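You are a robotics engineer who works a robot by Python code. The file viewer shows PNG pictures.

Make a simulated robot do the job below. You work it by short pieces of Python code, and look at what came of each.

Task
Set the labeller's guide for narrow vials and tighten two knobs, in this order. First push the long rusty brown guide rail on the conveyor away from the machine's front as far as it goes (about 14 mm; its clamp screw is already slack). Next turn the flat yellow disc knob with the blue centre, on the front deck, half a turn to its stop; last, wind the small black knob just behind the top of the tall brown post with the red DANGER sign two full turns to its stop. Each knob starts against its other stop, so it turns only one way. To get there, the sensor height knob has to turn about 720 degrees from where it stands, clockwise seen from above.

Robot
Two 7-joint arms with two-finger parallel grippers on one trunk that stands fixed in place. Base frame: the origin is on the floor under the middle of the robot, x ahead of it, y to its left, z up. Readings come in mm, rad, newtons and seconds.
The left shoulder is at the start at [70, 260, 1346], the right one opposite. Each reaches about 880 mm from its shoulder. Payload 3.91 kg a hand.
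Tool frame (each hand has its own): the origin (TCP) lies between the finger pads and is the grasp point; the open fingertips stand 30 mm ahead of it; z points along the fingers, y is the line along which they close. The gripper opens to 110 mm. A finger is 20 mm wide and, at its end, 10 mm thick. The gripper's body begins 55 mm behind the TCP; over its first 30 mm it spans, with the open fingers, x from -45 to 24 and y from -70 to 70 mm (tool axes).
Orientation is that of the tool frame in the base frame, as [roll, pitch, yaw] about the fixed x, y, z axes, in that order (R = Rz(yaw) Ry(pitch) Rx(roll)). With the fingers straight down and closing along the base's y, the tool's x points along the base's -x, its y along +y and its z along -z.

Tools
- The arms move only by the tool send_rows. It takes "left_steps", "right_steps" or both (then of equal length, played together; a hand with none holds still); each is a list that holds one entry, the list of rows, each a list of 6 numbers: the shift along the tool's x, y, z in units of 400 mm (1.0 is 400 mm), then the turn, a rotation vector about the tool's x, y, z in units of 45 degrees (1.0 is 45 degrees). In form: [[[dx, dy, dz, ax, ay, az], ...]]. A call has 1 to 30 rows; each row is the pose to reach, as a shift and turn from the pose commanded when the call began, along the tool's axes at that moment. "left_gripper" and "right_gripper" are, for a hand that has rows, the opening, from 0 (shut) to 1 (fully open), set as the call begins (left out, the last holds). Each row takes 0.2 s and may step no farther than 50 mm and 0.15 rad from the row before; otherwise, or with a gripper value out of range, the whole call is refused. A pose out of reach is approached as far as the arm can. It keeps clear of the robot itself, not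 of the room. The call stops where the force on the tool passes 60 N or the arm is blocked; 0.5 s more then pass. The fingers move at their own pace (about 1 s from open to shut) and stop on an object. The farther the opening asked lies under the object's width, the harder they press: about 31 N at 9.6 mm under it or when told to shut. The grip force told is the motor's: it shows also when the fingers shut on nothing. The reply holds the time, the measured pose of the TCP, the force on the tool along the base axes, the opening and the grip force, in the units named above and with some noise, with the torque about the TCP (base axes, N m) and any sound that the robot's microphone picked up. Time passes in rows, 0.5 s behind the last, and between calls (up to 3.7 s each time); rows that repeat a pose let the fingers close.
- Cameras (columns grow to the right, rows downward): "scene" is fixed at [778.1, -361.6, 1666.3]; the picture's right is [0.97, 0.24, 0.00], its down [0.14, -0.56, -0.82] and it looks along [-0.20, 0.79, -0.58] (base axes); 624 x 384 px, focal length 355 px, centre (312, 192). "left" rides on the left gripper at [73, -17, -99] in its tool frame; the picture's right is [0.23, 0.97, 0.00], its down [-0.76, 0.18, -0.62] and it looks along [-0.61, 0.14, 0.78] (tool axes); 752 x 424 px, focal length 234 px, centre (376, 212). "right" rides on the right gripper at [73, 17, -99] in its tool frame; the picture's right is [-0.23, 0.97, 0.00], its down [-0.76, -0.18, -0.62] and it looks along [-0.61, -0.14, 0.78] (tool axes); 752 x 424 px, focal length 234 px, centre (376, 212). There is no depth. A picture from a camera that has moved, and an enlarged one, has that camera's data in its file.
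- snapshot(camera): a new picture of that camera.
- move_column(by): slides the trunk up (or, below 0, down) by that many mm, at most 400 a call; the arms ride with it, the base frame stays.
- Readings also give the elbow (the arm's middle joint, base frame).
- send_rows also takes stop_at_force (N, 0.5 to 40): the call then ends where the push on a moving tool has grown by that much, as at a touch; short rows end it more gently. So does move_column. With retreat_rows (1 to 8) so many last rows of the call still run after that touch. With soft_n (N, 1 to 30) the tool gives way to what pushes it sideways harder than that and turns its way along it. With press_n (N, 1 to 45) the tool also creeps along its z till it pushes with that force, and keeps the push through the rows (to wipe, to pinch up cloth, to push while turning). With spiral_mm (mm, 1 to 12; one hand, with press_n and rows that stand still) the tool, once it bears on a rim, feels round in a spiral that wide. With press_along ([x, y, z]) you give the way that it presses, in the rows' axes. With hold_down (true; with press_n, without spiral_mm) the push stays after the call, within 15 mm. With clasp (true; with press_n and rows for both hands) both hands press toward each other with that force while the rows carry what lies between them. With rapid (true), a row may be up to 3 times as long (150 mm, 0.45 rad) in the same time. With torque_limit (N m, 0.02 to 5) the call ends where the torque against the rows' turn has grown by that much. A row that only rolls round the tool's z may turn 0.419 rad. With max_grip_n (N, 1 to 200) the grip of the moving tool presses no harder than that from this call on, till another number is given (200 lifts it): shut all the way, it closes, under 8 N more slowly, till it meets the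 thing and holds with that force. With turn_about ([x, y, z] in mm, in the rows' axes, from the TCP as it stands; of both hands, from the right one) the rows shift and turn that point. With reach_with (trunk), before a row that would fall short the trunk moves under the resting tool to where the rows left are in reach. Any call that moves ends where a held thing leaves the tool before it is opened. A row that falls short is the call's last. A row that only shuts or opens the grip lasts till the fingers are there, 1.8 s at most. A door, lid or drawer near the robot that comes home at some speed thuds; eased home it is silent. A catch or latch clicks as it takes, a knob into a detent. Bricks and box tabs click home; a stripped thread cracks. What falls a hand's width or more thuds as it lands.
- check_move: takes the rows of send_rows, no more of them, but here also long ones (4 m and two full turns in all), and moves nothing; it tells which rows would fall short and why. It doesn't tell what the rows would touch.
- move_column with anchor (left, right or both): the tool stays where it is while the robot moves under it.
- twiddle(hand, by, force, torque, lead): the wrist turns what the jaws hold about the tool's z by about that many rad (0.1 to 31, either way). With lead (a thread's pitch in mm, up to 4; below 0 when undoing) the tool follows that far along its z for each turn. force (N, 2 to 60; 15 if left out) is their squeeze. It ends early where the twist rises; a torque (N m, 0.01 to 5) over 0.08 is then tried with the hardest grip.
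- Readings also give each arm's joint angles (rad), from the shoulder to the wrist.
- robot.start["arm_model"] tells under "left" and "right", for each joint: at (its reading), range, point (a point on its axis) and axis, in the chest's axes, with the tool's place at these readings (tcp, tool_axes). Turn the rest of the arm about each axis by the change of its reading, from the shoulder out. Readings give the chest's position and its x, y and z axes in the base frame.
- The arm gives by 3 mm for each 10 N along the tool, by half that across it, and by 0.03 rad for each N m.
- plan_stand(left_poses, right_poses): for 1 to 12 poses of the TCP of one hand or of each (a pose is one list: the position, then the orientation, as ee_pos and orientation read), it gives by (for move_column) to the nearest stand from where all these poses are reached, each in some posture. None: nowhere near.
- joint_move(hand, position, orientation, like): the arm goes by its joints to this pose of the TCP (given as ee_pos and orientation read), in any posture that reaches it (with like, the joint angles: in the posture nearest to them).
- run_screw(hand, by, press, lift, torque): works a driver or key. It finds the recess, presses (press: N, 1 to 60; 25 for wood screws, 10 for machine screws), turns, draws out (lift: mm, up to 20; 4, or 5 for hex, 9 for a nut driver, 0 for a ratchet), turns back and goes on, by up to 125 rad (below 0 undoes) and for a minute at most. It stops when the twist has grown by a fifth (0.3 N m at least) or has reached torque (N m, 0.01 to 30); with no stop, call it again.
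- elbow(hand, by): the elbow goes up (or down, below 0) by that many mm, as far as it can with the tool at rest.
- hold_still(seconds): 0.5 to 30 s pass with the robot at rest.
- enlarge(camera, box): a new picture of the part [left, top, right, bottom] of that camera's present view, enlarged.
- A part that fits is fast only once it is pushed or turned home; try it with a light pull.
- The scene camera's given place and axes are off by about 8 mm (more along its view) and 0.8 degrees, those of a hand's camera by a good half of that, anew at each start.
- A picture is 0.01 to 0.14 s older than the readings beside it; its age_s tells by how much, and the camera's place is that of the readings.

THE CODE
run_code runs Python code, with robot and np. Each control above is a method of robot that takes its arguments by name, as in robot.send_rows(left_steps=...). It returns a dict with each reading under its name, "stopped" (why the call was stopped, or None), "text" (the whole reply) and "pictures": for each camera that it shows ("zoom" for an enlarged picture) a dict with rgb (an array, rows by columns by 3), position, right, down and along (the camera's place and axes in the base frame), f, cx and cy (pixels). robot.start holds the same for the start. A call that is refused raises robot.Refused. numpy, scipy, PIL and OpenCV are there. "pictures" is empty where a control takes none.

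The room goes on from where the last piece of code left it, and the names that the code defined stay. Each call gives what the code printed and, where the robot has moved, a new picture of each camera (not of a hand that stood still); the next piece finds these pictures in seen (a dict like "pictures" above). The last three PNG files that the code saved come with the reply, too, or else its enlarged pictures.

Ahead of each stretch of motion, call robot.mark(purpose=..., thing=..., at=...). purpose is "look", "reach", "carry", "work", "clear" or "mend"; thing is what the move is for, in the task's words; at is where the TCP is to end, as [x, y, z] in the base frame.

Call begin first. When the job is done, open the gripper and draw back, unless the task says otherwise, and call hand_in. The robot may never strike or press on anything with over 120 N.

Request:
begin()

```text
The code runs in /workdir/runs/start0.
time: 0.0
left_ee_pos: [375.3, 416.7, 1440.2]
left_orientation: [3.142, 0.001, -3.14]
left_contact_force: [0.1, -0.8, -0.1]
left_ft_torque: [-0.06, 0.02, 0.0]
left_grip_width: 110.2
left_grip_force: 0.0
left_joint angles: [-0.075, 2.56, 0.408, 1.841, -1.422, 1.002, 2.183]
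left_elbow: [125.6, 460.0, 1664.7]
right_ee_pos: [456.4, 34.3, 1427.5]
right_orientation: [-3.141, -0.001, -3.141]
right_contact_force: [0.0, -0.1, 0.5]
right_ft_torque: [-0.03, 0.0, 0.02]
right_grip_width: 110.2
right_grip_force: 0.0
right_joint angles: [2.698, -0.192, -2.227, 1.389, -0.792, 1.234, -2.998]
right_elbow: [240.4, -163.4, 1670.4]
trunk travel left (down, up): [-856.0, 84.0]
chest position: [0.2, 0.7, 1344.3]
chest axes: [[1.0, 0.0004, -0.0001], [-0.0004, 1.0, -0.0002], [0.0001, 0.0002, 1.0]]
at 0 s; pictures: scene, right, left
```

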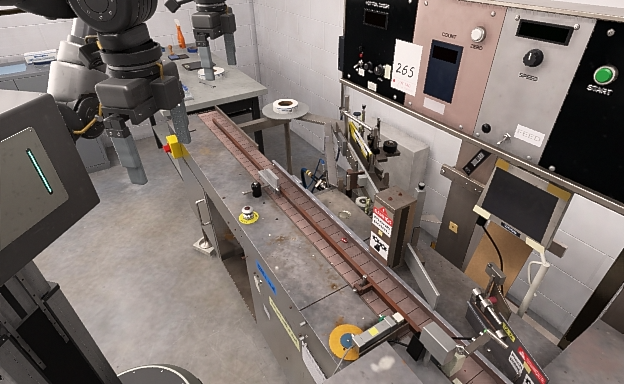

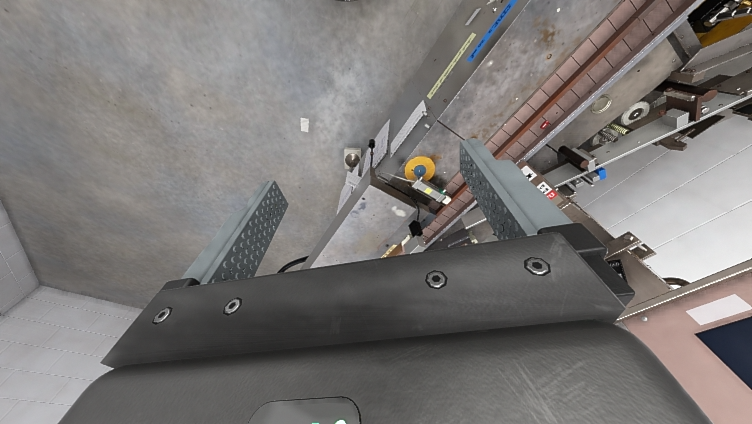

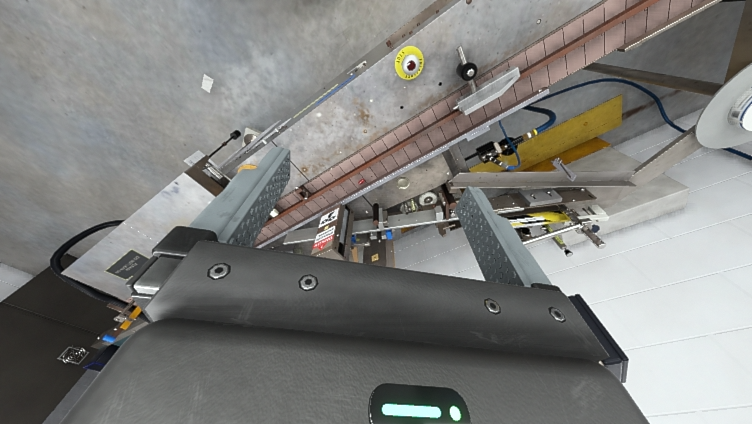

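```python
from PIL import Image
import json
print(robot.start.keys())
for k,p in robot.start['pictures'].items():
    print(k,{a:(np.round(b,3).tolist() if a!='rgb' else b.shape) for a,b in p.items()})
print(json.dumps(robot.start['arm_model']))
a=robot.enlarge(camera='scene',box=[300,270,460,384])
b=robot.enlarge(camera='scene',box=[340,160,460,280])
c=robot.enlarge(camera='scene',box=[190,100,380,290])
```

```text
dict_keys(['stopped', 'text', 'time', 'left_ee_pos', 'left_orientation', 'left_contact_force', 'left_ft_torque', 'left_grip_width', 'left_grip_force', 'left_joint angles', 'left_elbow', 'right_ee_pos', 'right_orientation', 'right_contact_force', 'right_ft_torque', 'right_grip_width', 'right_grip_force', 'right_joint angles', 'right_elbow', 'trunk travel left (down, up)', 'chest position', 'chest axes', 'pictures', 'arm_model'])
scene {'position': [778.1, -361.6, 1666.3], 'right': [0.97, 0.242, 0.0], 'down': [0.14, -0.561, -0.816], 'along': [-0.198, 0.791, -0.579], 'f': 354.7, 'cx': 312.0, 'cy': 192.0, 'age_s': 0.044, 'rgb': (384, 624, 3)}
right {'position': [382.7, 49.4, 1525.9], 'right': [0.227, 0.974, -0.001], 'down': [0.763, -0.177, 0.622], 'along': [0.605, -0.142, -0.783], 'f': 233.7, 'cx': 376.0, 'cy': 212.0, 'age_s': 0.025, 'rgb': (424, 752, 3)}
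left {'position': [300.8, 398.9, 1539.6], 'right': [-0.227, 0.974, 0.001], 'down': [0.761, 0.177, 0.624], 'along': [0.608, 0.142, -0.782], 'f': 233.7, 'cx': 376.0, 'cy': 212.0, 'age_s': 0.028, 'rgb': (424, 752, 3)}
{"left": {"at": [-0.0754, 2.56005, 0.40806, 1.84062, -1.42279, 1.00199, 2.18253], "range": [[-1.15192, 2.96706], [-0.40143, 2.56563], [-2.56563, 2.56563], [0.03491, 2.51327], [-1.46608, 1.46608], [-2.00713, 2.00713], [-3.00197, 3.00197]], "point": [[69.8, 187.5, 0.1], [69.8, 259.9, 0.1], [77.0, 322.2, 94.7], [122.5, 457.4, 320.1], [336.6, 362.9, 327.8], [374.1, 416.4, 286.0], [374.1, 416.4, 231.0]], "axis": [[0.0, -1.0, -0.0002], [0.9972, 0.0, -0.0753], [-0.0629, -0.5492, -0.8333], [0.3577, 0.7671, -0.5325], [-0.309, -0.4409, -0.8427], [-0.8189, 0.574, 0.0], [-0.0002, -0.0002, 1.0]], "slides": [false, false, false, false, false, false, false], "tcp": [374.1, 416.5, 96.0], "tool_axes": [[-1.0, -0.0004, -0.0002], [-0.0004, 1.0, 0.0002], [0.0002, 0.0002, -1.0]]}, "right": {"at": [2.69776, -0.19129, -2.22739, 1.38998, -0.79186, 1.23395, -2.99848], "range": [[-1.15192, 2.96706], [-0.40143, 2.56563], [-2.56563, 2.56563], [0.03491, 2.51327], [-1.46608, 1.46608], [-2.00713, 2.00713], [-3.00197, 3.00197]], "point": [[69.8, -188.1, 0.0], [69.8, -260.4, 0.0], [117.7, -238.8, 100.7], [244.4, -164.4, 323.2], [383.2, 22.5, 298.6], [455.6, 33.0, 273.0], [455.6, 33.0, 218.0]], "axis": [[0.0, -1.0, -0.0002], [0.9031, 0.0001, -0.4293], [0.4215, 0.19, 0.8867], [-0.7652, 0.5992, 0.2354], [0.3272, 0.0471, 0.9438], [-0.1431, 0.9897, 0.0002], [0.0, 0.0002, -1.0]], "slides": [false, false, false, false, false, false, false], "tcp": [455.6, 33.1, 83.0], "tool_axes": [[-1.0, -0.0004, 0.0], [-0.0004, 1.0, 0.0002], [0.0, 0.0002, -1.0]]}}
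at 0 s; pictures: 002_zoom.png, 003_zoom.png, 004_zoom.png
```

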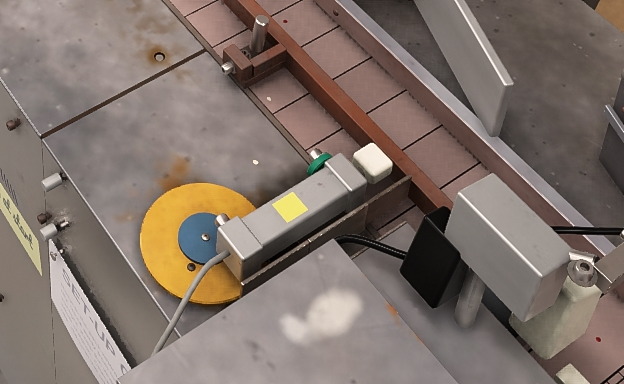

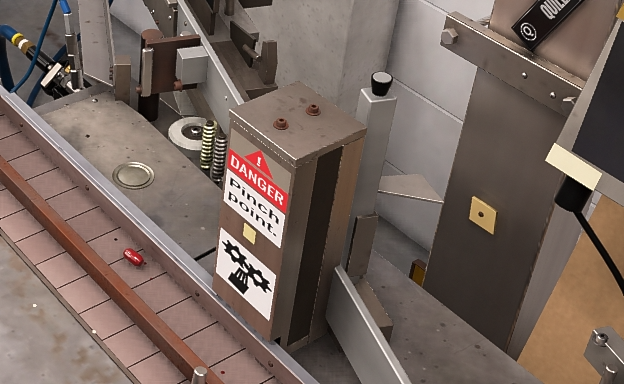

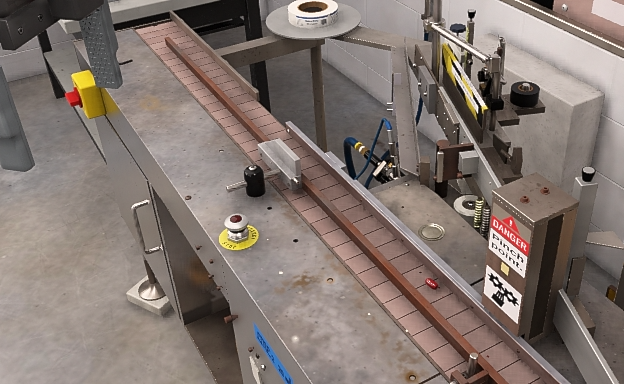

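```python
S0=robot.start['pictures']
d=robot.enlarge(camera='right',box=[385,130,485,230])
e=robot.enlarge(camera='right',box=[490,70,660,220])
f=robot.enlarge(camera='left',box=[260,150,420,280])
```

```text
at 0 s; pictures: 005_zoom.png, 006_zoom.png, 007_zoom.png
```

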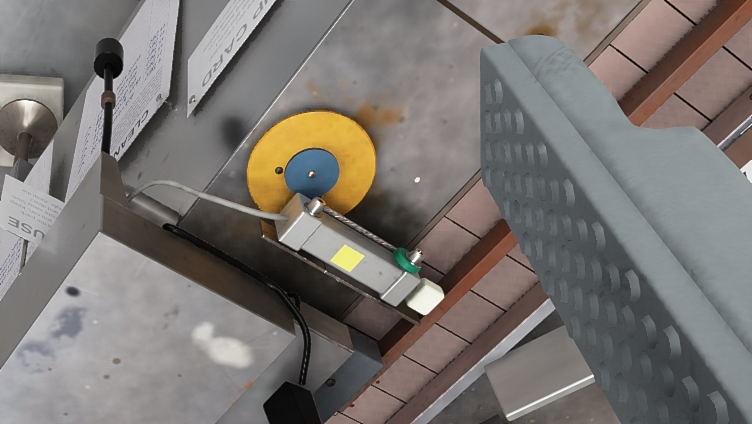

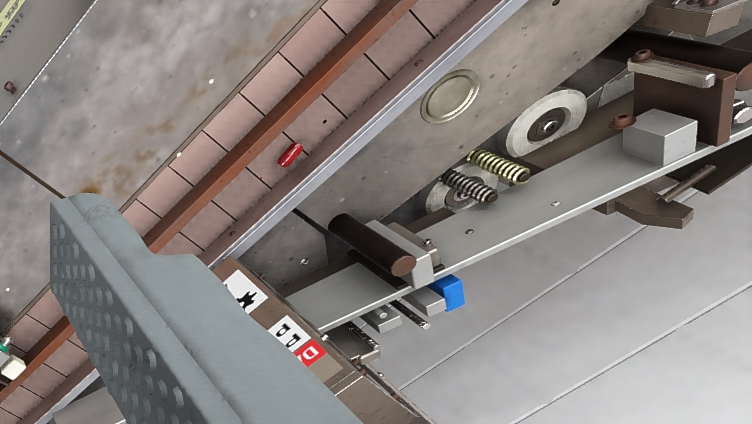

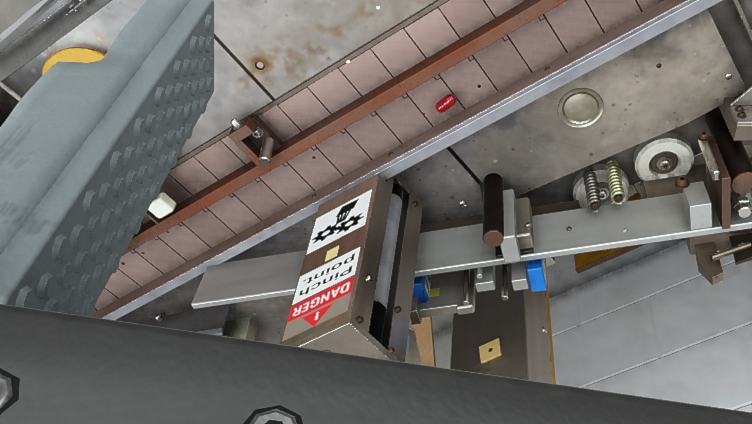

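```python
from scipy.spatial.transform import Rotation as Rot
np.set_printoptions(suppress=True,precision=3)
def Z(r): return r['pictures']['zoom']
def ray(p,u,v):
    d=np.array(p['along'])+np.array(p['right'])*(u-p['cx'])/p['f']+np.array(p['down'])*(v-p['cy'])/p['f']
    return np.array(p['position'],float),d/np.linalg.norm(d)
def tri(*obs):
    A=np.zeros((3,3));b=np.zeros(3);rs=[]
    for p,u,v in obs:
        o,d=ray(p,u,v);M=np.eye(3)-np.outer(d,d);A+=M;b+=M@o;rs.append((o,M))
    x=np.linalg.solve(A,b)
    return x,[round(float(np.linalg.norm(M@(x-o))),1) for o,M in rs]
def onz(p,u,v,z):
    o,d=ray(p,u,v);return o+d*(z-o[2])/d[2]
def proj(p,x):
    r=np.array(x,float)-np.array(p['position']);z=r@np.array(p['along'])
    return np.array([p['cx']+p['f']*(r@np.array(p['right']))/z,p['cy']+p['f']*(r@np.array(p['down']))/z])
A,B,C,D,E,F=[Z(x) for x in (a,b,c,d,e,f)]
print({k:v for k,v in A.items() if k!='rgb'})
print('disc centre',tri((A,205,237),(D,312,174)))
print('white speck',tri((A,255,162),(D,417,180)))
print('disc hole',tri((A,191,267),(D,279,171)))
print('red thing',tri((B,133,257),(E,290,155),(F,445,103)))
print('ring',tri((B,133,175),(E,450,96),(F,581,107)))
print('deck hole',tri((A,159,56),(F,260,65)))
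print('pin top',tri((A,262,19),(F,264,159)))
print('yellow label',tri((A,290,207),(D,348,258)))
print('white block',tri((A,372,158),(D,426,297),(F,162,208)))
print('post yellow',tri((B,249,233),(F,332,254)))
print('estop',tri((C,236,218),(S0['left'],410,65)))
print('clamp',tri((C,253,168),(S0['left'],470,72)))
```

```text
{'position': array([ 778.1, -361.6, 1666.3]), 'right': array([0.97 , 0.242, 0.   ]), 'down': array([ 0.14 , -0.561, -0.816]), 'along': array([-0.198,  0.791, -0.579]), 'f': 1194.7, 'cx': 82.9, 'cy': -262.7, 'age_s': 0.044}
disc centre (array([740.752, 104.537, 916.475]), [8.1, 8.1])
white speck (array([766.488, 176.556, 908.981]), [8.0, 8.0])
disc hole (array([734.964,  82.732, 913.432]), [8.1, 8.1])
red thing (array([679.127, 437.337, 911.79 ]), [4.7, 7.8, 3.6])
ring (array([657.384, 566.464, 906.989]), [4.7, 7.5, 3.1])
deck hole (array([683.811, 265.609, 905.807]), [0.2, 0.2])
pin top (array([759.145, 283.148, 949.712]), [1.5, 1.5])
yellow label (array([793.702, 118.963, 948.761]), [8.2, 8.2])
white block (array([848.777, 177.736, 938.06 ]), [7.5, 12.2, 5.2])
post yellow (array([ 782.946,  363.32 , 1035.77 ]), [0.1, 0.1])
estop (array([347.875, 485.211, 945.59 ]), [1.6, 1.6])
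clamp (array([329.298, 612.754, 958.267]), [2.2, 2.2])
at 0 s; pictures: none, as the robot has not moved
```

```python
g=robot.enlarge(camera='left',box=[380,30,560,150]);G=Z(g)
h=robot.enlarge(camera='scene',box=[230,150,330,230]);H=Z(h)
i=robot.enlarge(camera='scene',box=[380,165,460,225]);I=Z(i)
```

```text
at 0 s; pictures: 008_zoom.png, 009_zoom.png, 010_zoom.png
```

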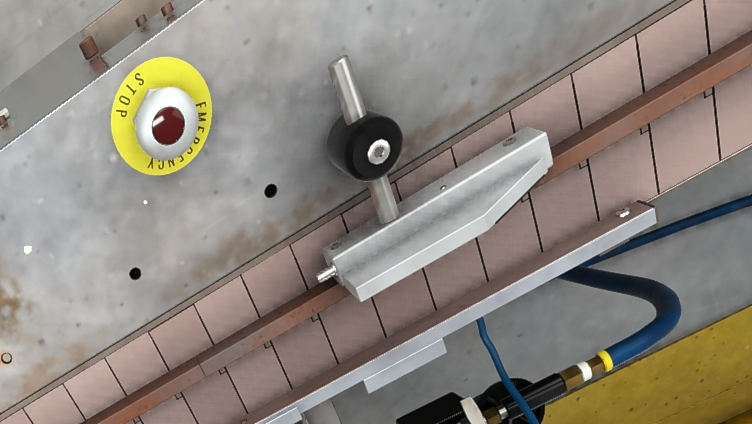

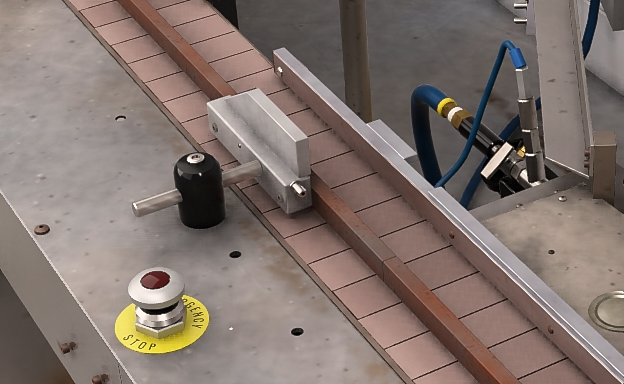

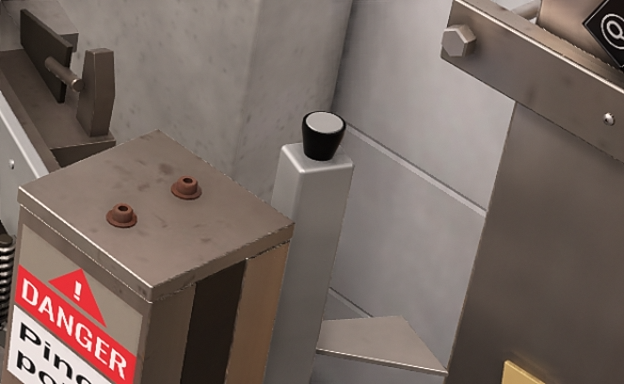

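```python
j=robot.enlarge(camera='scene',box=[90,80,220,200]);J=Z(j)
k=robot.enlarge(camera='scene',box=[170,0,270,90]);K=Z(k)
l=robot.enlarge(camera='scene',box=[260,210,380,310]);L=Z(l)
```

```text
at 0 s; pictures: 011_zoom.png, 012_zoom.png, 013_zoom.png
```

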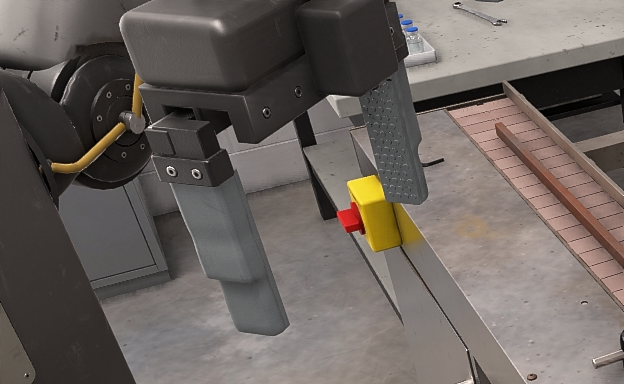

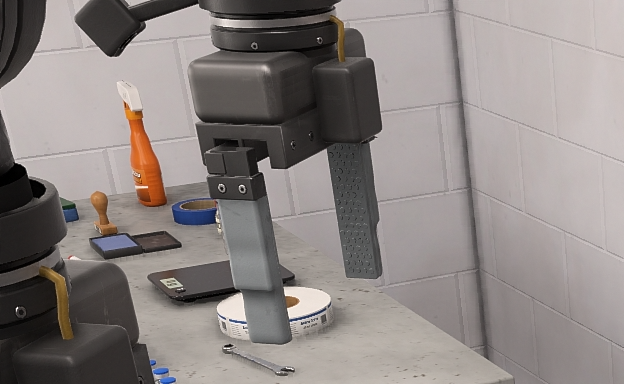

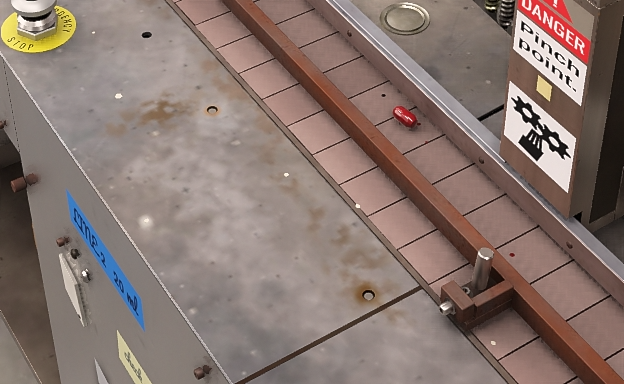

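```python
m=robot.enlarge(camera='left',box=[290,90,450,200]);M_=Z(m)
n=robot.enlarge(camera='left',box=[295,195,405,270]);N_=Z(n)
o=robot.enlarge(camera='right',box=[500,0,700,110]);O_=Z(o)
```

```text
at 0 s; pictures: 014_zoom.png, 015_zoom.png, 016_zoom.png
```

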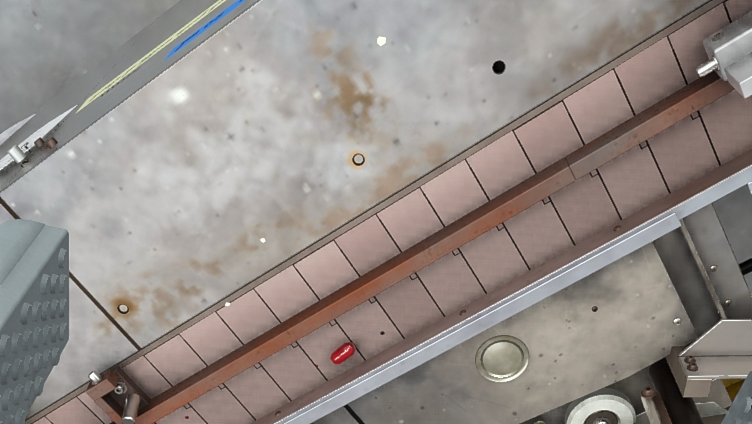

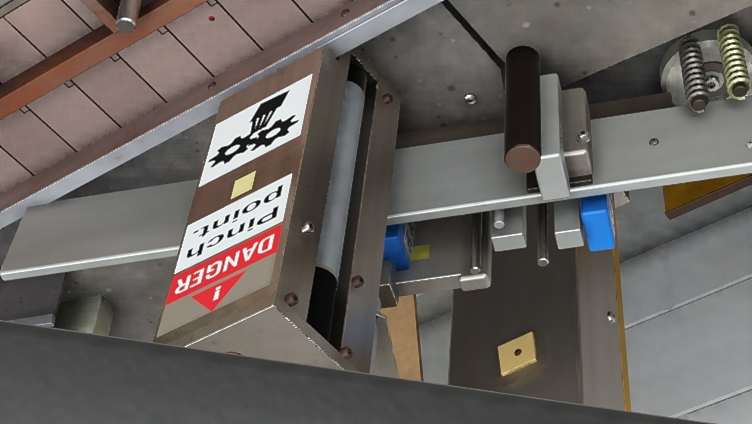

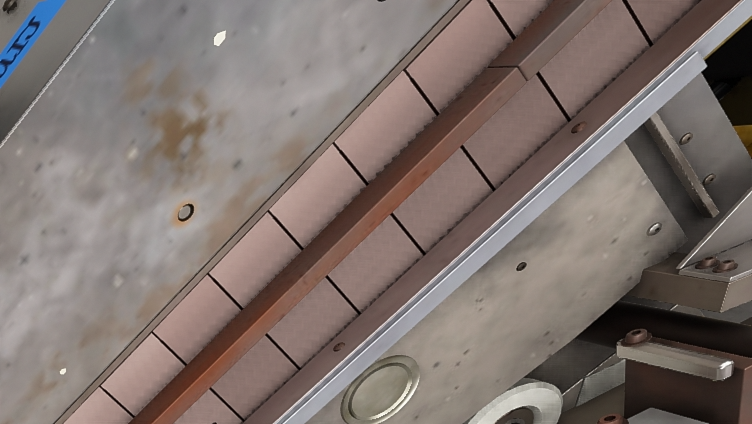

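```python
from scipy.optimize import least_squares
def corr(p,c):
    # c: 3 pos offset (camera axes), 3 rotvec (camera axes)
    Rm=np.array([p['right'],p['down'],p['along']],float).T
    U,_,Vt=np.linalg.svd(Rm);Rm=U@Vt
    R2=Rm@Rot.from_rotvec(c[3:]).as_matrix()
    q=dict(p);q['position']=np.array(p['position'])+Rm@c[:3];q['right'],q['down'],q['along']=R2.T
    return q
camof={id(x):'scene' for x in (A,B,C,H,I,J,K,L,S0['scene'])}
camof.update({id(x):'left' for x in (F,G,M_,N_,S0['left'])})
camof.update({id(x):'right' for x in (D,E,O_,S0['right'])})
OBS={
'sp1':[(L,118,96),(M_,381,41),(O_,219,38)],
'rh':[(L,212,110),(M_,358,159),(O_,185,212)],
'sp2':[(L,286,175),(M_,262,240),(O_,63,371)],
'sp3':[(L,358,206),(M_,227,304),(E,179,155)],
'dh':[(L,368,295),(M_,123,309)],
'bh':[(H,297,331),(M_,499,67)],
'bh2':[(H,235,254),(G,271,190)],
'ring':[(L,405,18),(M_,501,358),(O_,380,390)],
'red':[(L,405,116),(E,290,155),(M_,342,353)],
'disc':[(A,205,237),(D,312,174)],
'sp4':[(A,255,162),(D,417,180)],
'dhole':[(A,191,267),(D,279,171)],
'pin':[(A,262,19),(N_,126,25)],
'ylab':[(A,290,207),(D,348,258)],
'postY':[(B,249,233),(N_,243,185)],
'clamp':[(H,196,158),(G,379,151)],
'estop':[(H,155,278),(G,168,126)],
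'ysq':[(B,483,214),(N_,517,352)],
'postc':[(I,19,190),(N_,277,309)],
'smallhole':[(H,551,251),(M_,594,309),(O_,521,266)],
}
KNOWN=[(J,257,334,[456.4,-30.7,1397.5]),(J,402,202,[456.4,89.4,1397.5]),(K,268,343,[375.3,351.7,1410.2]),(K,362,278,[375.3,471.8,1410.2])]
DECK=['sp1','rh','sp2','dh','bh','bh2','sp4']
def bundle():
    names=list(OBS);cams=['scene','left','right']
    x0=np.concatenate([np.zeros(18)]+[tri(*OBS[n])[0] for n in names])
    def res(x,verbose=False):
        cs={c:x[6*i:6*i+6] for i,c in enumerate(cams)};P={n:x[18+3*i:21+3*i] for i,n in enumerate(names)}
        r=[];cache={}
        def cp(p):
            if id(p) not in cache: cache[id(p)]=corr(p,cs[camof[id(p)]])
            return cache[id(p)]
        for c in cams:
            s=1 if c=='scene' else .55
            r+=list(cs[c][:3]/(6*s))+list(cs[c][3:]/(np.radians(.6)*s))
        for n in names:
            for p,u,v in OBS[n]:
                q=cp(p);dist=np.linalg.norm(P[n]-q['position']);dep=(P[n]-q['position'])@q['along']
                e=(proj(q,P[n])-[u,v])/p['f']*dep
                r+=list(e/(0.5+dist*0.0007))
                if verbose and np.linalg.norm(e)>1.5: print('  res',n,camof[id(p)],e)
        for p,u,v,X in KNOWN:
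            q=cp(p);e=(proj(q,X)-[u,v])/p['f']*np.linalg.norm(X-q['position']);r+=list(e/2)
            if verbose: print('  known',e)
        zs=np.array([P[n][2] for n in DECK]);r+=list((zs-zs.mean())/0.7)
        return (cs,P) if verbose else np.array(r)
    s=least_squares(res,x0,x_scale=np.array(([1]*3+[.002]*3)*3+[1]*(len(x0)-18)),loss='soft_l1')
    return res(s.x,True)
CS,P=bundle()
for c in CS: print(c,CS[c][:3],np.degrees(CS[c][3:]))
for n in P: print(n,P[n].round(1))
def cc(p): return corr(p,CS[camof[id(p)]])
```

```text
res postc scene [ 1.157 -1.448]
  known [ 0.245 -0.203]
  known [0.49 0.42]
  known [0.06  0.697]
  known [-0.337  0.002]
scene [ 4.072  2.366 -1.312] [-0.263  0.04   1.395]
left [-1.721 -3.187 -0.956] [ 0.023 -0.115  0.285]
right [ 5.84  -0.025  3.536] [-0.203  0.172 -0.157]
sp1 [445.3 419.2 898.5]
rh [525.5 419.4 898.4]
sp2 [601.5 360.9 898.5]
sp3 [661.8 340.8 898.4]
dh [684.  260.5 898.4]
bh [443.8 499.7 898.5]
bh2 [371.1 575.2 898.5]
ring [660.7 567.1 899.4]
red [681.8 437.5 905.2]
disc [743.3 106.  908.6]
sp4 [770.1 179.1 898.6]
dhole [737.2  84.  906. ]
pin [761.3 277.8 941.7]
ylab [797.3 120.8 939.5]
postY [ 786.9  358.4 1025.9]
clamp [330.4 617.2 951.3]
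estop [347.6 487.9 939.4]
ysq [1009.1  555.4  917.5]
postc [ 761.   387.7 1128. ]
smallhole [600.8 625.5 899.6]
at 0 s; pictures: none, as the robot has not moved
```

```python
def T(*obs):
    x,e=tri(*[(cc(p),u,v) for p,u,v in obs]);return x.round(1),e
print('seam top front',T((O_,518,67),(H,384,262)))
print('seam top back',T((O_,527,79),(H,397,255),(M_,575,178)))
print('seam bottom front',T((O_,489,68),(H,384,281),(M_,565,155)))
# deck edge along conveyor
for p,u,v in [(M_,140,347),(M_,400,196),(M_,690,16),(L,175,0),(L,490,365)]:
    print('deck edge',onz(cc(p),u,v,898.5).round(1))
for p,u,v in [(L,0,55),(L,230,383),(A,42,137),(D,355,0),(D,200,195)]:
    print('front edge',onz(cc(p),u,v,898.5).round(1))
for u,v in [(247,172),(376,155),(312,111),(352,212),(268,128)]:
    x=onz(cc(D),u,v,906);print('disc rim',x.round(1),np.linalg.norm(x[:2]-P['disc'][:2]))
for u,v in [(19,190),(158,130),(294,222),(151,289)]:
    print('post top',onz(cc(I),u,v,1128).round(1))
for z in (1080,1100,1120,1140,1160): print('knob?',onz(cc(I),324,122,z).round(1))
q1=robot.enlarge(camera='scene',box=[322,305,412,365]);Q1=Z(q1);camof[id(Q1)]='scene'
q2=robot.enlarge(camera='right',box=[390,148,470,210]);Q2=Z(q2);camof[id(Q2)]='right'
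q3=robot.enlarge(camera='scene',box=[370,170,490,300]);Q3=Z(q3);camof[id(Q3)]='scene'
```

```text
seam top front (array([490.7, 563.3, 919.4]), [0.5, 0.5])
seam top back (array([497.6, 569.4, 921.1]), [0.3, 1.0, 0.8])
seam bottom front (array([489.9, 561.9, 902.7]), [1.2, 0.2, 1.1])
deck edge [716.4 275.5 898.5]
deck edge [545.2 454.8 898.5]
deck edge [386.6 611.5 898.5]
deck edge [454.2 551.3 898.5]
deck edge [773.7 219.7 898.5]
front edge [328.1 447.2 898.5]
front edge [607.8 168.8 898.5]
front edge [611.6 166.8 898.5]
front edge [631.7 146.4 898.5]
front edge [747.9  26.3 898.5]
disc rim [732.9  61.9 906. ] 45.28308292353973
disc rim [739.7 150.7 906. ] 44.82005858139429
disc rim [697.1 111.1 906. ] 46.43024915661418
disc rim [781.7 130.7 906. ] 45.65482099083168
disc rim [702.9  80.7 906. ] 47.629126521968196
post top [ 760.1  385.  1128. ]
post top [ 812.4  438.9 1128. ]
post top [ 866.6  385.4 1128. ]
post top [ 814.1  331.6 1128. ]
knob? [ 887.7  532.  1080. ]
knob? [ 884.1  501.4 1100. ]
knob? [ 880.5  470.8 1120. ]
knob? [ 876.9  440.2 1140. ]
knob? [ 873.4  409.6 1160. ]
at 0 s; pictures: 017_zoom.png, 018_zoom.png, 019_zoom.png
```

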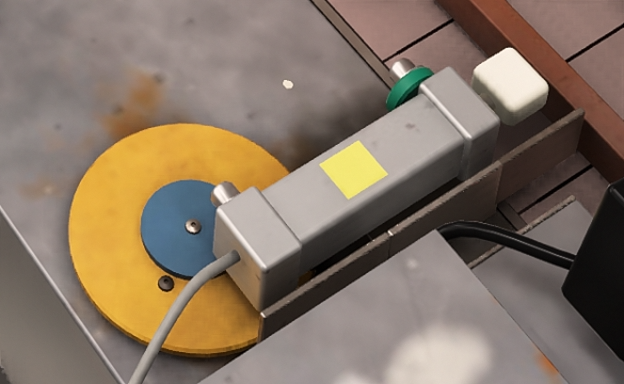

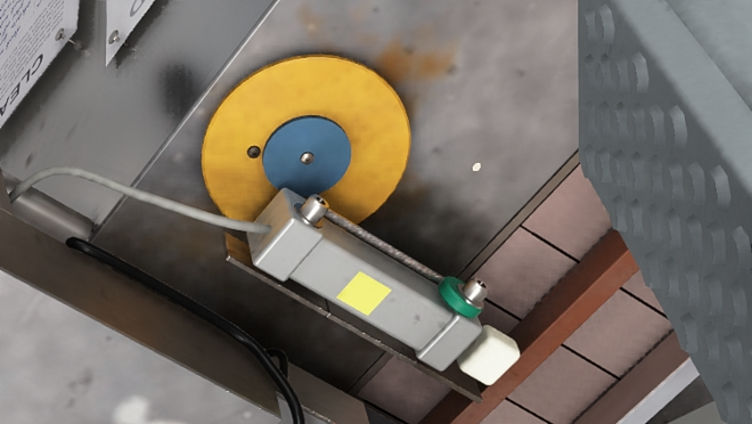

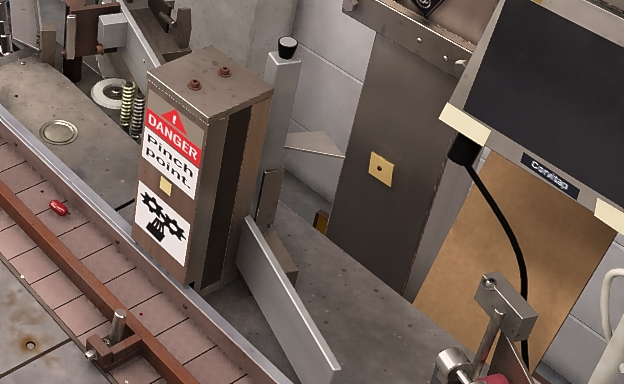

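```python
s2=np.sqrt(.5);U=np.array([s2,-s2,0]);N=np.array([s2,s2,0]);ZZ=np.array([0,0,1.])
DC=P['disc'].copy()
def ab(x,o=np.zeros(3)): x=np.array(x,float);return np.array([(x-o)@U,(x-o)@N,x[2]]).round(1)
for nm,ob in {
'cyl top front -a':[(Q1,215,210),(Q2,286,188)],
'cyl top front +a':[(Q1,265,268),(Q2,252,262)],
'fitting':[(Q1,222,190),(Q2,318,205)],
'fitting2':[(Q1,402,66),(Q2,478,289)],
'green':[(Q1,408,88),(Q2,459,297)],
'cable root':[(Q1,236,256),(Q2,266,229)],
'plate front top':[(Q1,262,314),(Q2,227,258)],
'plate back top':[(Q1,583,110),(Q2,481,399)],
'box corner':[(A,332,240),(D,103,232)],
'panel label':[(S0['scene'],434,105),(S0['right'],718,310)],
}.items():
    x,e=T(*ob);print(nm,x,ab(x,DC),ab(x),e)
def Rof(o): return Rot.from_euler('xyz',o).as_matrix()
def eul(R): return Rot.from_matrix(R).as_euler('xyz')
R0=np.diag([-1.,1,-1])
def Rt(yaw,lean,roll=0):
    # heading yaw (deg), lean forward from straight down (deg), roll about tool z
    return Rot.from_euler('z',yaw,degrees=True).as_matrix()@Rot.from_euler('y',-lean,degrees=True).as_matrix()@R0@Rot.from_euler('z',roll,degrees=True).as_matrix()
def pose(p,R): return [float(v) for v in list(p)+list(eul(R))]
for nm,ps in {'rail':[pose([560,470,936],Rt(45,0))],'disc0':[pose([743,106,932],Rt(-45,0))],'disc20':[pose([735,120,932],Rt(-10,20))],
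 'knob0':[pose([878,450,1150],Rt(0,0))],'knob45':[pose([868,448,1145],Rt(13,45))],'knob70':[pose([865,448,1140],Rt(13,70))]}.items():
    print(nm,robot.plan_stand(left_poses=ps)['text'])
```

```text
cyl top front -a [748.6  97.5 927.9] [  9.8  -2.2 927.9] [460.4 598.3 927.9] [5.0, 5.0]
cyl top front +a [770.8  75.5 940.3] [ 41.   -2.1 940.3] [491.7 598.4 940.3] [1.2, 1.2]
fitting [752.7 106.3 933.5] [  6.4   6.9 933.5] [457.1 607.4 933.5] [0.6, 0.6]
fitting2 [810.8 170.5 933.9] [  2.1  93.4 933.9] [452.8 693.9 933.9] [0.8, 0.8]
green [813.7 162.2 933.1] [ 10.   89.5 933.1] [460.7 690.1 933.1] [0.7, 0.7]
cable root [760.7  83.5 931.8] [ 28.2  -3.6 931.8] [478.9 596.9 931.8] [0.7, 0.7]
plate front top [772.1  65.1 930.8] [ 49.3  -8.5 930.8] [499.9 592.  930.8] [0.6, 0.6]
plate back top [876.9 170.  928.5] [ 49.2 139.8 928.5] [499.9 740.3 928.5] [0.5, 0.5]
box corner [ 765.4    2.2 1012. ] [  89.   -57.7 1012. ] [ 539.7  542.8 1012. ] [71.5, 71.5]
panel label [ 879.9  532.5 1318.6] [-205.   398.2 1318.6] [ 245.6  998.7 1318.6] [0.0, 0.0]
rail by: -100.0
disc0 by: None
disc20 by: -200.0
knob0 by: None
knob45 by: None
knob70 by: -100.0
at 0 s; pictures: scene
```

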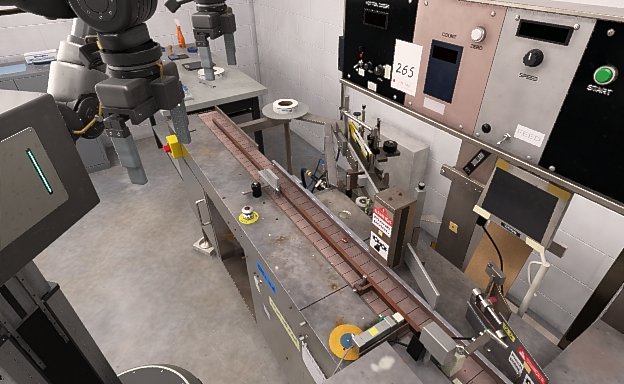

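```python
x,e=T((A,332,240),(D,300,337));print('box corner',x,ab(x,DC),e)
print('box front corner',ab(onz(cc(D),103,232,x[2]),DC))
AM=robot.start['arm_model']
def fk(side,q,chest=np.array([0.2,0.7,1344.3]),full=False):
    m=AM[side];R=np.eye(3);t=np.zeros(3);pts=[];axs=[]
    for i in range(7):
        p=np.array(m['point'][i]);ax=np.array(m['axis'][i]);ax=ax/np.linalg.norm(ax)
        pts.append(R@p+t+chest);axs.append(R@ax)
        th=q[i]-m['at'][i];Kx=np.array([[0,-ax[2],ax[1]],[ax[2],0,-ax[0]],[-ax[1],ax[0],0]])
        Ri=np.eye(3)+np.sin(th)*Kx+(1-np.cos(th))*Kx@Kx
        t=t+R@(p-Ri@p);R=R@Ri
    pos=R@np.array(m['tcp'])+t+chest;Ro=R@np.array(m['tool_axes']).T
    return (pos,Ro,np.array(pts),np.array(axs)) if full else (pos,Ro)
def ik(side,p,R,q0,cz=1344.3,it=150,margin=0.03):
    rg=np.array(AM[side]['range']);lo=rg[:,0]+margin;hi=rg[:,1]-margin
    q=np.clip(np.array(q0,float),lo,hi);ch=np.array([0.2,0.7,cz])
    for _ in range(it):
        pos,Ro,pts,axs=fk(side,q,ch,True)
        e=np.r_[np.array(p)-pos,200*Rot.from_matrix(R@Ro.T).as_rotvec()]
        if np.linalg.norm(e)<0.2:break
        Jm=np.vstack([np.cross(axs,pos-pts).T,200*axs.T])
        free=np.ones(7,bool)
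        for _2 in range(3):
            Jf=Jm*free;dq=Jf.T@np.linalg.solve(Jf@Jf.T+100*np.eye(6),e)
            bad=((q<=lo+1e-6)&(dq<0))|((q>=hi-1e-6)&(dq>0))
            if not bad.any():break
            free&=~bad
        dq*=min(1,0.2/(np.abs(dq).max()+1e-9));q=np.clip(q+dq,lo,hi)
    return q,np.linalg.norm(e),pts
qL0=np.array(robot.start['left_joint angles'])
print(fk('left',qL0))
rng=np.random.default_rng(0)
def best(side,p,R,cz,n=6):
    rg=np.array(AM[side]['range']);o=None
    for i in range(n):
        r=ik(side,p,R,rng.uniform(rg[:,0],rg[:,1]),cz,80)
        if o is None or r[1]<o[1]:o=r
        if o[1]<.3:break
    return o
for lean in (50,60,70,80,90):
    out=[]
    for yaw in range(-35,66,10):
        R=Rt(yaw,lean);p=np.array([878,450,1128])-R[:,2]*18
        out.append(round(best('left',p,R,1200,4)[1]))
    print(lean,out)
```

```text
box corner [824.5  76.9 981.9] [ 78.   36.9 981.9] [1.2, 1.2]
box front corner [  78.  -121.7  981.9]
(array([ 374.298,  417.117, 1440.326]), array([[-1.   , -0.   ,  0.001],
       [-0.   ,  1.   ,  0.   ],
       [-0.001,  0.   , -1.   ]]))
50 [39, 21, 5, 0, 0, 0, 0, 0, 10, 121, 43]
60 [28, 6, 0, 0, 0, 0, 0, 0, 0, 14, 36]
70 [20, 0, 0, 0, 0, 0, 0, 0, 0, 64, 30]
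80 [17, 0, 0, 0, 0, 0, 0, 0, 0, 1, 26]
90 [18, 0, 53, 0, 0, 0, 0, 0, 0, 1, 28]
at 0 s; pictures: none, as the robot has not moved
```

```python
last=robot.start
def cur(side='left'): return np.array(last[side+'_ee_pos'],float),Rof(last[side+'_orientation'])
def rows_from(poses,base=None):
    p0,R0_=base if base is not None else cur()
    return [[float(v) for v in np.r_[R0_.T@(np.array(p)-p0)/400,Rot.from_matrix(R0_.T@R).as_rotvec()/(np.pi/4)]] for p,R in poses]
def slerp(Ra,Rb,t): return Ra@Rot.from_rotvec(t*Rot.from_matrix(Ra.T@Rb).as_rotvec()).as_matrix()
def bez(pts,t):
    pts=[np.array(p,float) for p in pts]
    while len(pts)>1: pts=[(1-t)*a_+t*b_ for a_,b_ in zip(pts,pts[1:])]
    return pts[0]
def ease(t): return 0.5*t+0.5*(3*t*t-2*t**3)
def path(pts,Ra,Rb,n): return [(bez(pts,ease((i+1)/n)),slerp(Ra,Rb,ease((i+1)/n))) for i in range(n)]
def W(a_,b_,z,o=np.zeros(3)): x=o+a_*U+b_*N;x=x.copy();x[2]=z;return x
def show(r):
    print('stopped',r['stopped']);print('\n'.join(l for l in r['text'].splitlines() if not l.startswith('right') and not l.startswith('chest axes')))
def send(poses,base=None,**kw):
    global last
    r=robot.send_rows(left_steps=[rows_from(poses,base)],**kw);last=r;show(r);return r
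RW=Rt(-45,20)
tip_pre=W(70,716,965);p_pre=tip_pre-30*RW[:,2]
robot.mark(purpose='reach',thing='long rusty brown guide rail',at=p_pre.tolist())
last=robot.move_column(by=-190);show(last)
p0,Rc=cur()
ps=path([p0,p0*0.4+p_pre*0.6+np.array([0,0,50]),p_pre],Rc,RW,11)
ck=robot.check_move(left_steps=[rows_from(ps)]);print(ck['text'])
```

```text
stopped None
time: 2.9
left_ee_pos: [374.1, 417.4, 1252.6]
left_orientation: [3.142, 0.001, -3.14]
left_contact_force: [-0.4, 0.7, 0.2]
left_ft_torque: [0.02, 0.0, 0.02]
left_grip_width: 110.2
left_grip_force: 0.1
left_joint angles: [-0.075, 2.56, 0.405, 1.84, -1.422, 1.004, 2.18]
left_elbow: [121.3, 456.8, 1474.4]
trunk travel left (down, up): [-666.0, 274.0]
chest position: [-0.2, 0.6, 1155.4]
every row is in reach
at 3 s; pictures: scene, right, left
```

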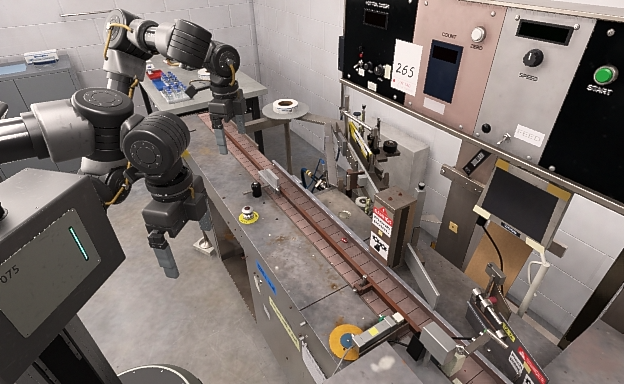

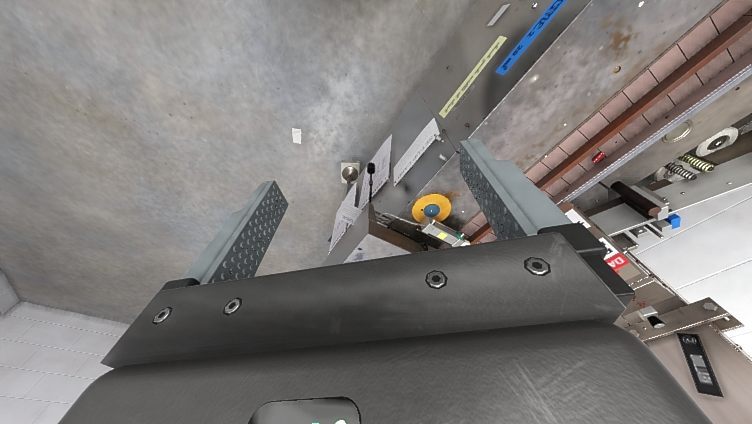

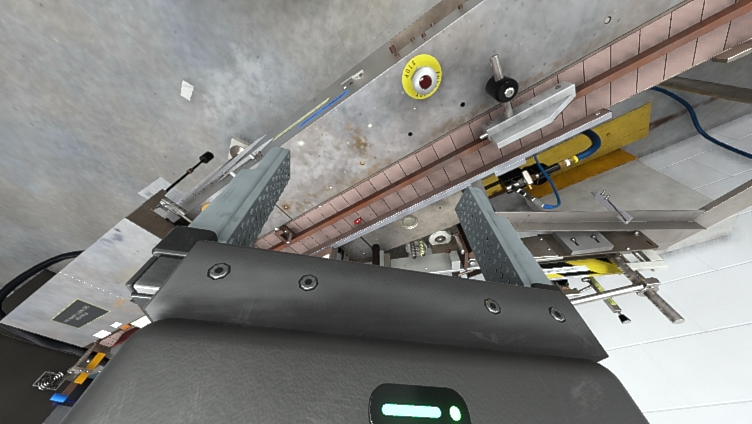

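```python
KEEP=[]
def zoom(cam,box):
    p=Z(robot.enlarge(camera=cam,box=[int(v) for v in box]));camof[id(p)]=cam;KEEP.append(p);return p
RK=zoom('right',[620,295,690,340])
RD=zoom('right',[385,185,475,240])
SK=zoom('scene',[405,175,440,200])
```

```text
at 3 s; pictures: 030_zoom.png, 031_zoom.png, 032_zoom.png
```

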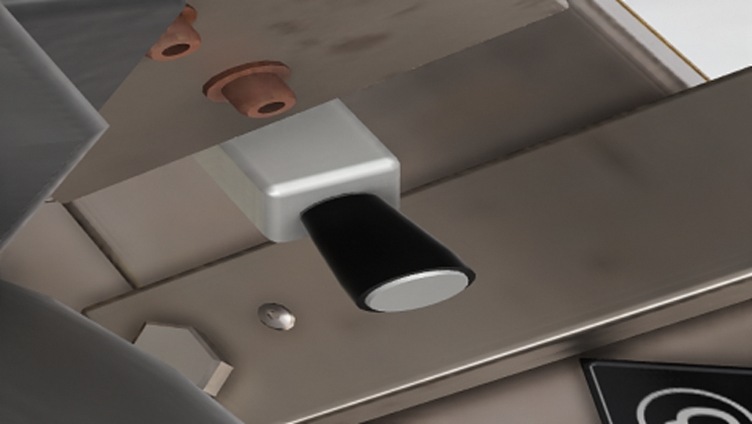

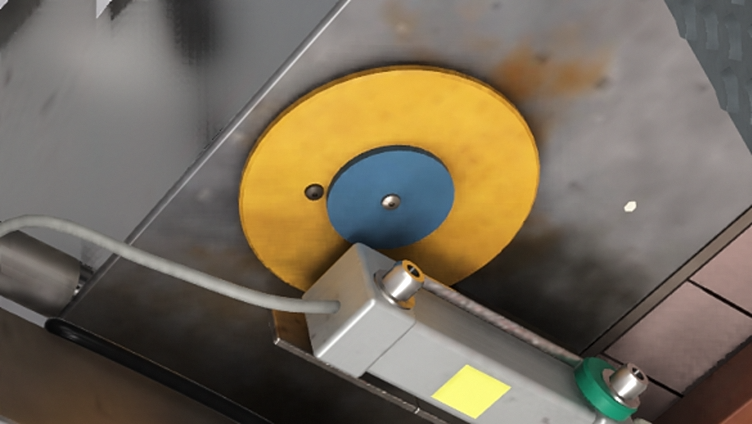

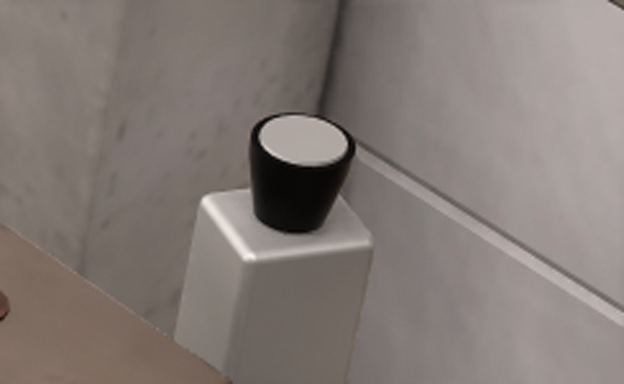

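```python
kt,e=T((RK,416,291),(SK,303,139));print('knob top',kt,ab(kt),e)
print('gray post corner',T((RK,270,192),(SK,247,256)))
print('screw',T((RK,271,107),(I,187,180)))
print('disc',T((RD,391,202),(Q1,193,226)),T((RD,314,191),(Q1,166,284)))
q=cc(SK);print('dia',105/q['f']*((kt-q['position'])@q['along']))
r=send(ps,left_gripper=0.0)
```

```text
knob top [ 875.8  430.9 1147.3] [ 314.6  924.  1147.3] [0.9, 0.9]
gray post corner (array([ 869.1,  418. , 1131.1]), [0.8, 0.8])
screw (array([ 824.5,  395.5, 1136. ]), [0.8, 0.8])
disc (array([743.9, 106.4, 908.9]), [0.2, 0.2]) (array([737.7,  84.5, 905.2]), [0.1, 0.1])
dia 17.529434341615524
stopped None
time: 5.6
left_ee_pos: [549.4, 463.3, 990.9]
left_orientation: [-3.14, 0.345, 2.352]
left_contact_force: [0.6, -0.9, 0.9]
left_ft_torque: [0.01, -0.01, -0.03]
left_grip_width: 0.0
left_grip_force: 23.4
left_joint angles: [-0.71, 2.244, 0.379, 1.679, -0.682, 0.483, 1.543]
left_elbow: [252.6, 550.7, 1321.8]
left joints allow a turn about the tool's z of: [4.712, -1.571]
trunk travel left (down, up): [-666.0, 274.0]
chest position: [0.6, 1.0, 1155.9]
at 6 s; pictures: scene, left
```

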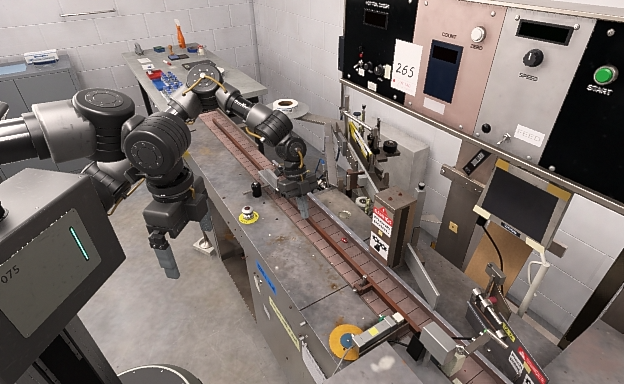

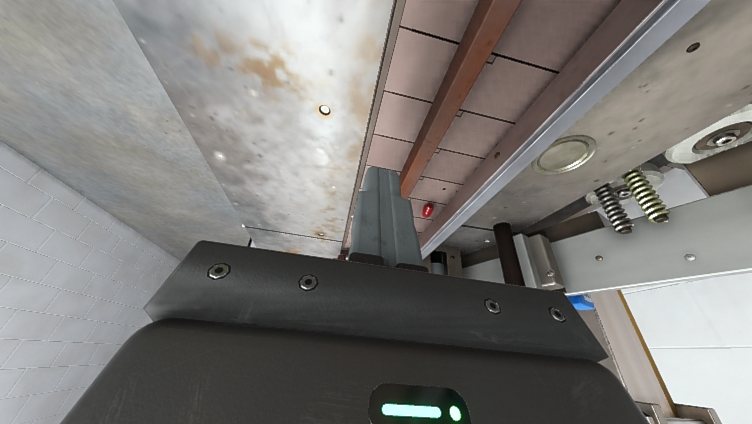

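```python
def reg(p,cam): camof[id(p)]=cam;KEEP.append(p);return p
L1=reg(seen['left'],'left')
for n_,uv in {'rh':(324.5,110),'ring':(567,154),'smallhole':(693,47),'red':(427.5,210)}.items():
    print(n_,proj(cc(L1),P[n_]),uv)
    if n_ in('rh','smallhole','red'): OBS[n_].append((L1,*uv))
OBS['disc']+= [(RD,391,202)];OBS['dhole']+=[(RD,314,191)];OBS['sp4']+=[(RD,630,206)]
OBS['ktop']=[(RK,416,291),(SK,303,139)];OBS['pscrew']=[(RK,271,107),(I,187,180)]
CS,P=bundle()
for c in CS: print(c,CS[c][:3],np.degrees(CS[c][3:]))
for n_ in ('rh','disc','dhole','ktop','postc','pin'): print(n_,P[n_].round(1))
for u,v in [(493,0),(413,170)]: print('rail top front',ab(onz(cc(L1),u,v,920)))
for u,v in [(522,0),(422,170)]: print('rail top back',ab(onz(cc(L1),u,v,920)))
for u,v in [(479,0),(403,170)]: print('rail bottom front',ab(onz(cc(L1),u,v,903)))
REF1=zoom('scene',[320,250,420,330])
```

```text
rh [322.903 107.921] (324.5, 110)
ring [562.128 154.461] (567, 154)
smallhole [695.142  43.88 ] (693, 47)
red [426.979 209.725] (427.5, 210)
  res postc scene [ 1.19  -1.498]
  known [ 0.523 -0.196]
  known [0.626 0.454]
  known [0.024 0.658]
  known [-0.452 -0.069]
scene [ 3.77   1.971 -2.095] [-0.297  0.082  1.368]
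left [-3.214 -2.417 -1.297] [-0.004 -0.133  0.3  ]
right [4.278 0.608 6.003] [-0.171  0.276 -0.082]
rh [526.7 417.9 899.3]
disc [743.9 105.3 909.3]
dhole [737.8  83.5 905.8]
ktop [ 876.3  429.2 1147.6]
postc [ 761.6  386.1 1129.2]
pin [762.  276.4 943.1]
rail top front [-13.1 744.1 920. ]
rail top front [100. 747. 920.]
rail top back [-15.9 756.2 920. ]
rail top back [ 97.8 754.2 920. ]
rail bottom front [ -8.  743.5 903. ]
rail bottom front [120.2 744.3 903. ]
at 6 s; pictures: 035_zoom.png
```

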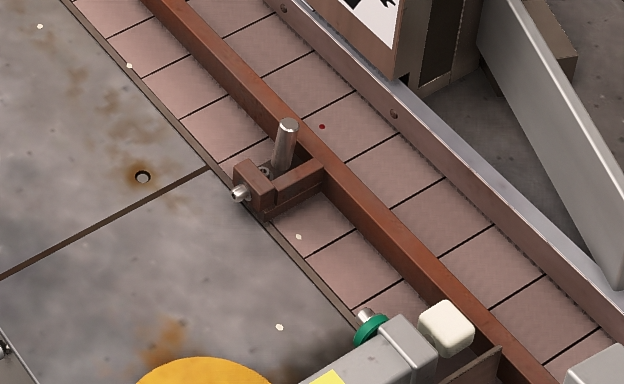

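```python
def tcp(tip,R=None): R=RW if R is None else R;return np.array(tip)-30*R[:,2]
def tipnow(): p,R=cur();return p+30*R[:,2]
p0,Rc=cur()
p1=tcp(W(70,728,911))
robot.mark(purpose='reach',thing='long rusty brown guide rail',at=p1.tolist())
r=send(path([p0,tcp(W(70,718,915)),p1],Rc,RW,5));print(ab(tipnow()))
p0,Rc=cur();p2=p0+N*(756-ab(tipnow())[1])
robot.mark(purpose='work',thing='long rusty brown guide rail',at=(p2-6*N).tolist())
r=send([(p0+(p2-p0)*(i+1)/12,Rc) for i in range(12)],stop_at_force=25);print(ab(tipnow()))
AFT1=zoom('scene',[320,250,420,330])
```

```text
stopped None
time: 7.0
left_ee_pos: [556.9, 472.6, 939.5]
left_orientation: [3.135, 0.35, 2.36]
left_contact_force: [0.4, -0.4, 0.2]
left_ft_torque: [0.02, 0.01, 0.03]
left_grip_width: 0.0
left_grip_force: 22.6
left_joint angles: [-0.84, 2.227, 0.384, 1.642, -0.599, 0.417, 1.524]
left_elbow: [266.5, 553.8, 1293.3]
left joints allow a turn about the tool's z of: [4.712, -1.571]
trunk travel left (down, up): [-666.0, 274.0]
chest position: [0.1, 1.3, 1155.9]
[ 69.9 728.2 911.3]
stopped None
time: 9.7
left_ee_pos: [572.0, 488.2, 940.2]
left_orientation: [-3.131, 0.349, 2.36]
left_contact_force: [-9.6, -10.3, -1.3]
left_ft_torque: [-0.23, 0.14, 0.03]
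left_grip_width: 0.0
left_grip_force: 23.1
left_joint angles: [-0.894, 2.255, 0.387, 1.52, -0.578, 0.511, 1.485]
left_elbow: [279.5, 545.1, 1288.7]
left joints allow a turn about the tool's z of: [4.887, -1.745]
trunk travel left (down, up): [-666.0, 274.0]
chest position: [-2.5, -1.5, 1155.5]
[ 69.5 749.4 912. ]
at 10 s; pictures: scene, left, 038_zoom.png
```

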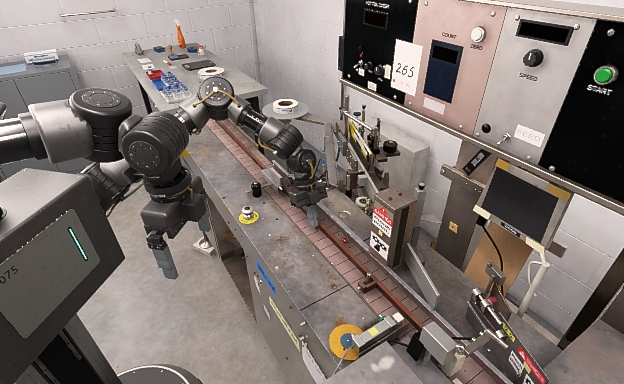

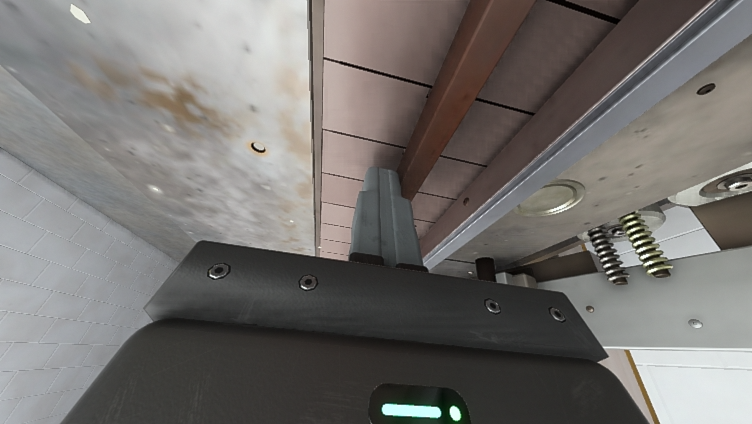

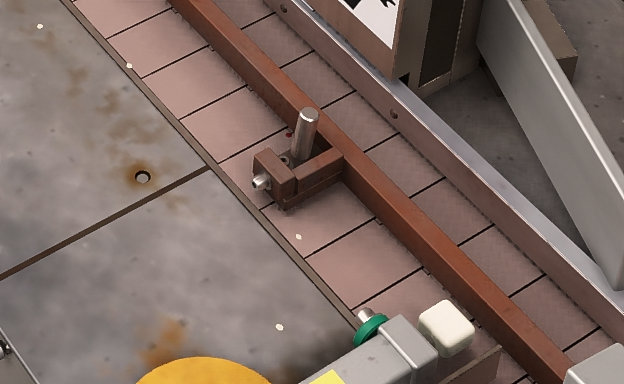

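```python
x0=onz(cc(REF1),288,124,943);x1=onz(cc(AFT1),309,114,943);print(ab(x0),ab(x1),ab(x1)-ab(x0))
H2=zoom('scene',[230,150,330,230])
```

```text
[343.6 733.6 943. ] [344.3 747.7 943. ] [ 0.7 14.1  0. ]
at 10 s; pictures: 040_zoom.png
```

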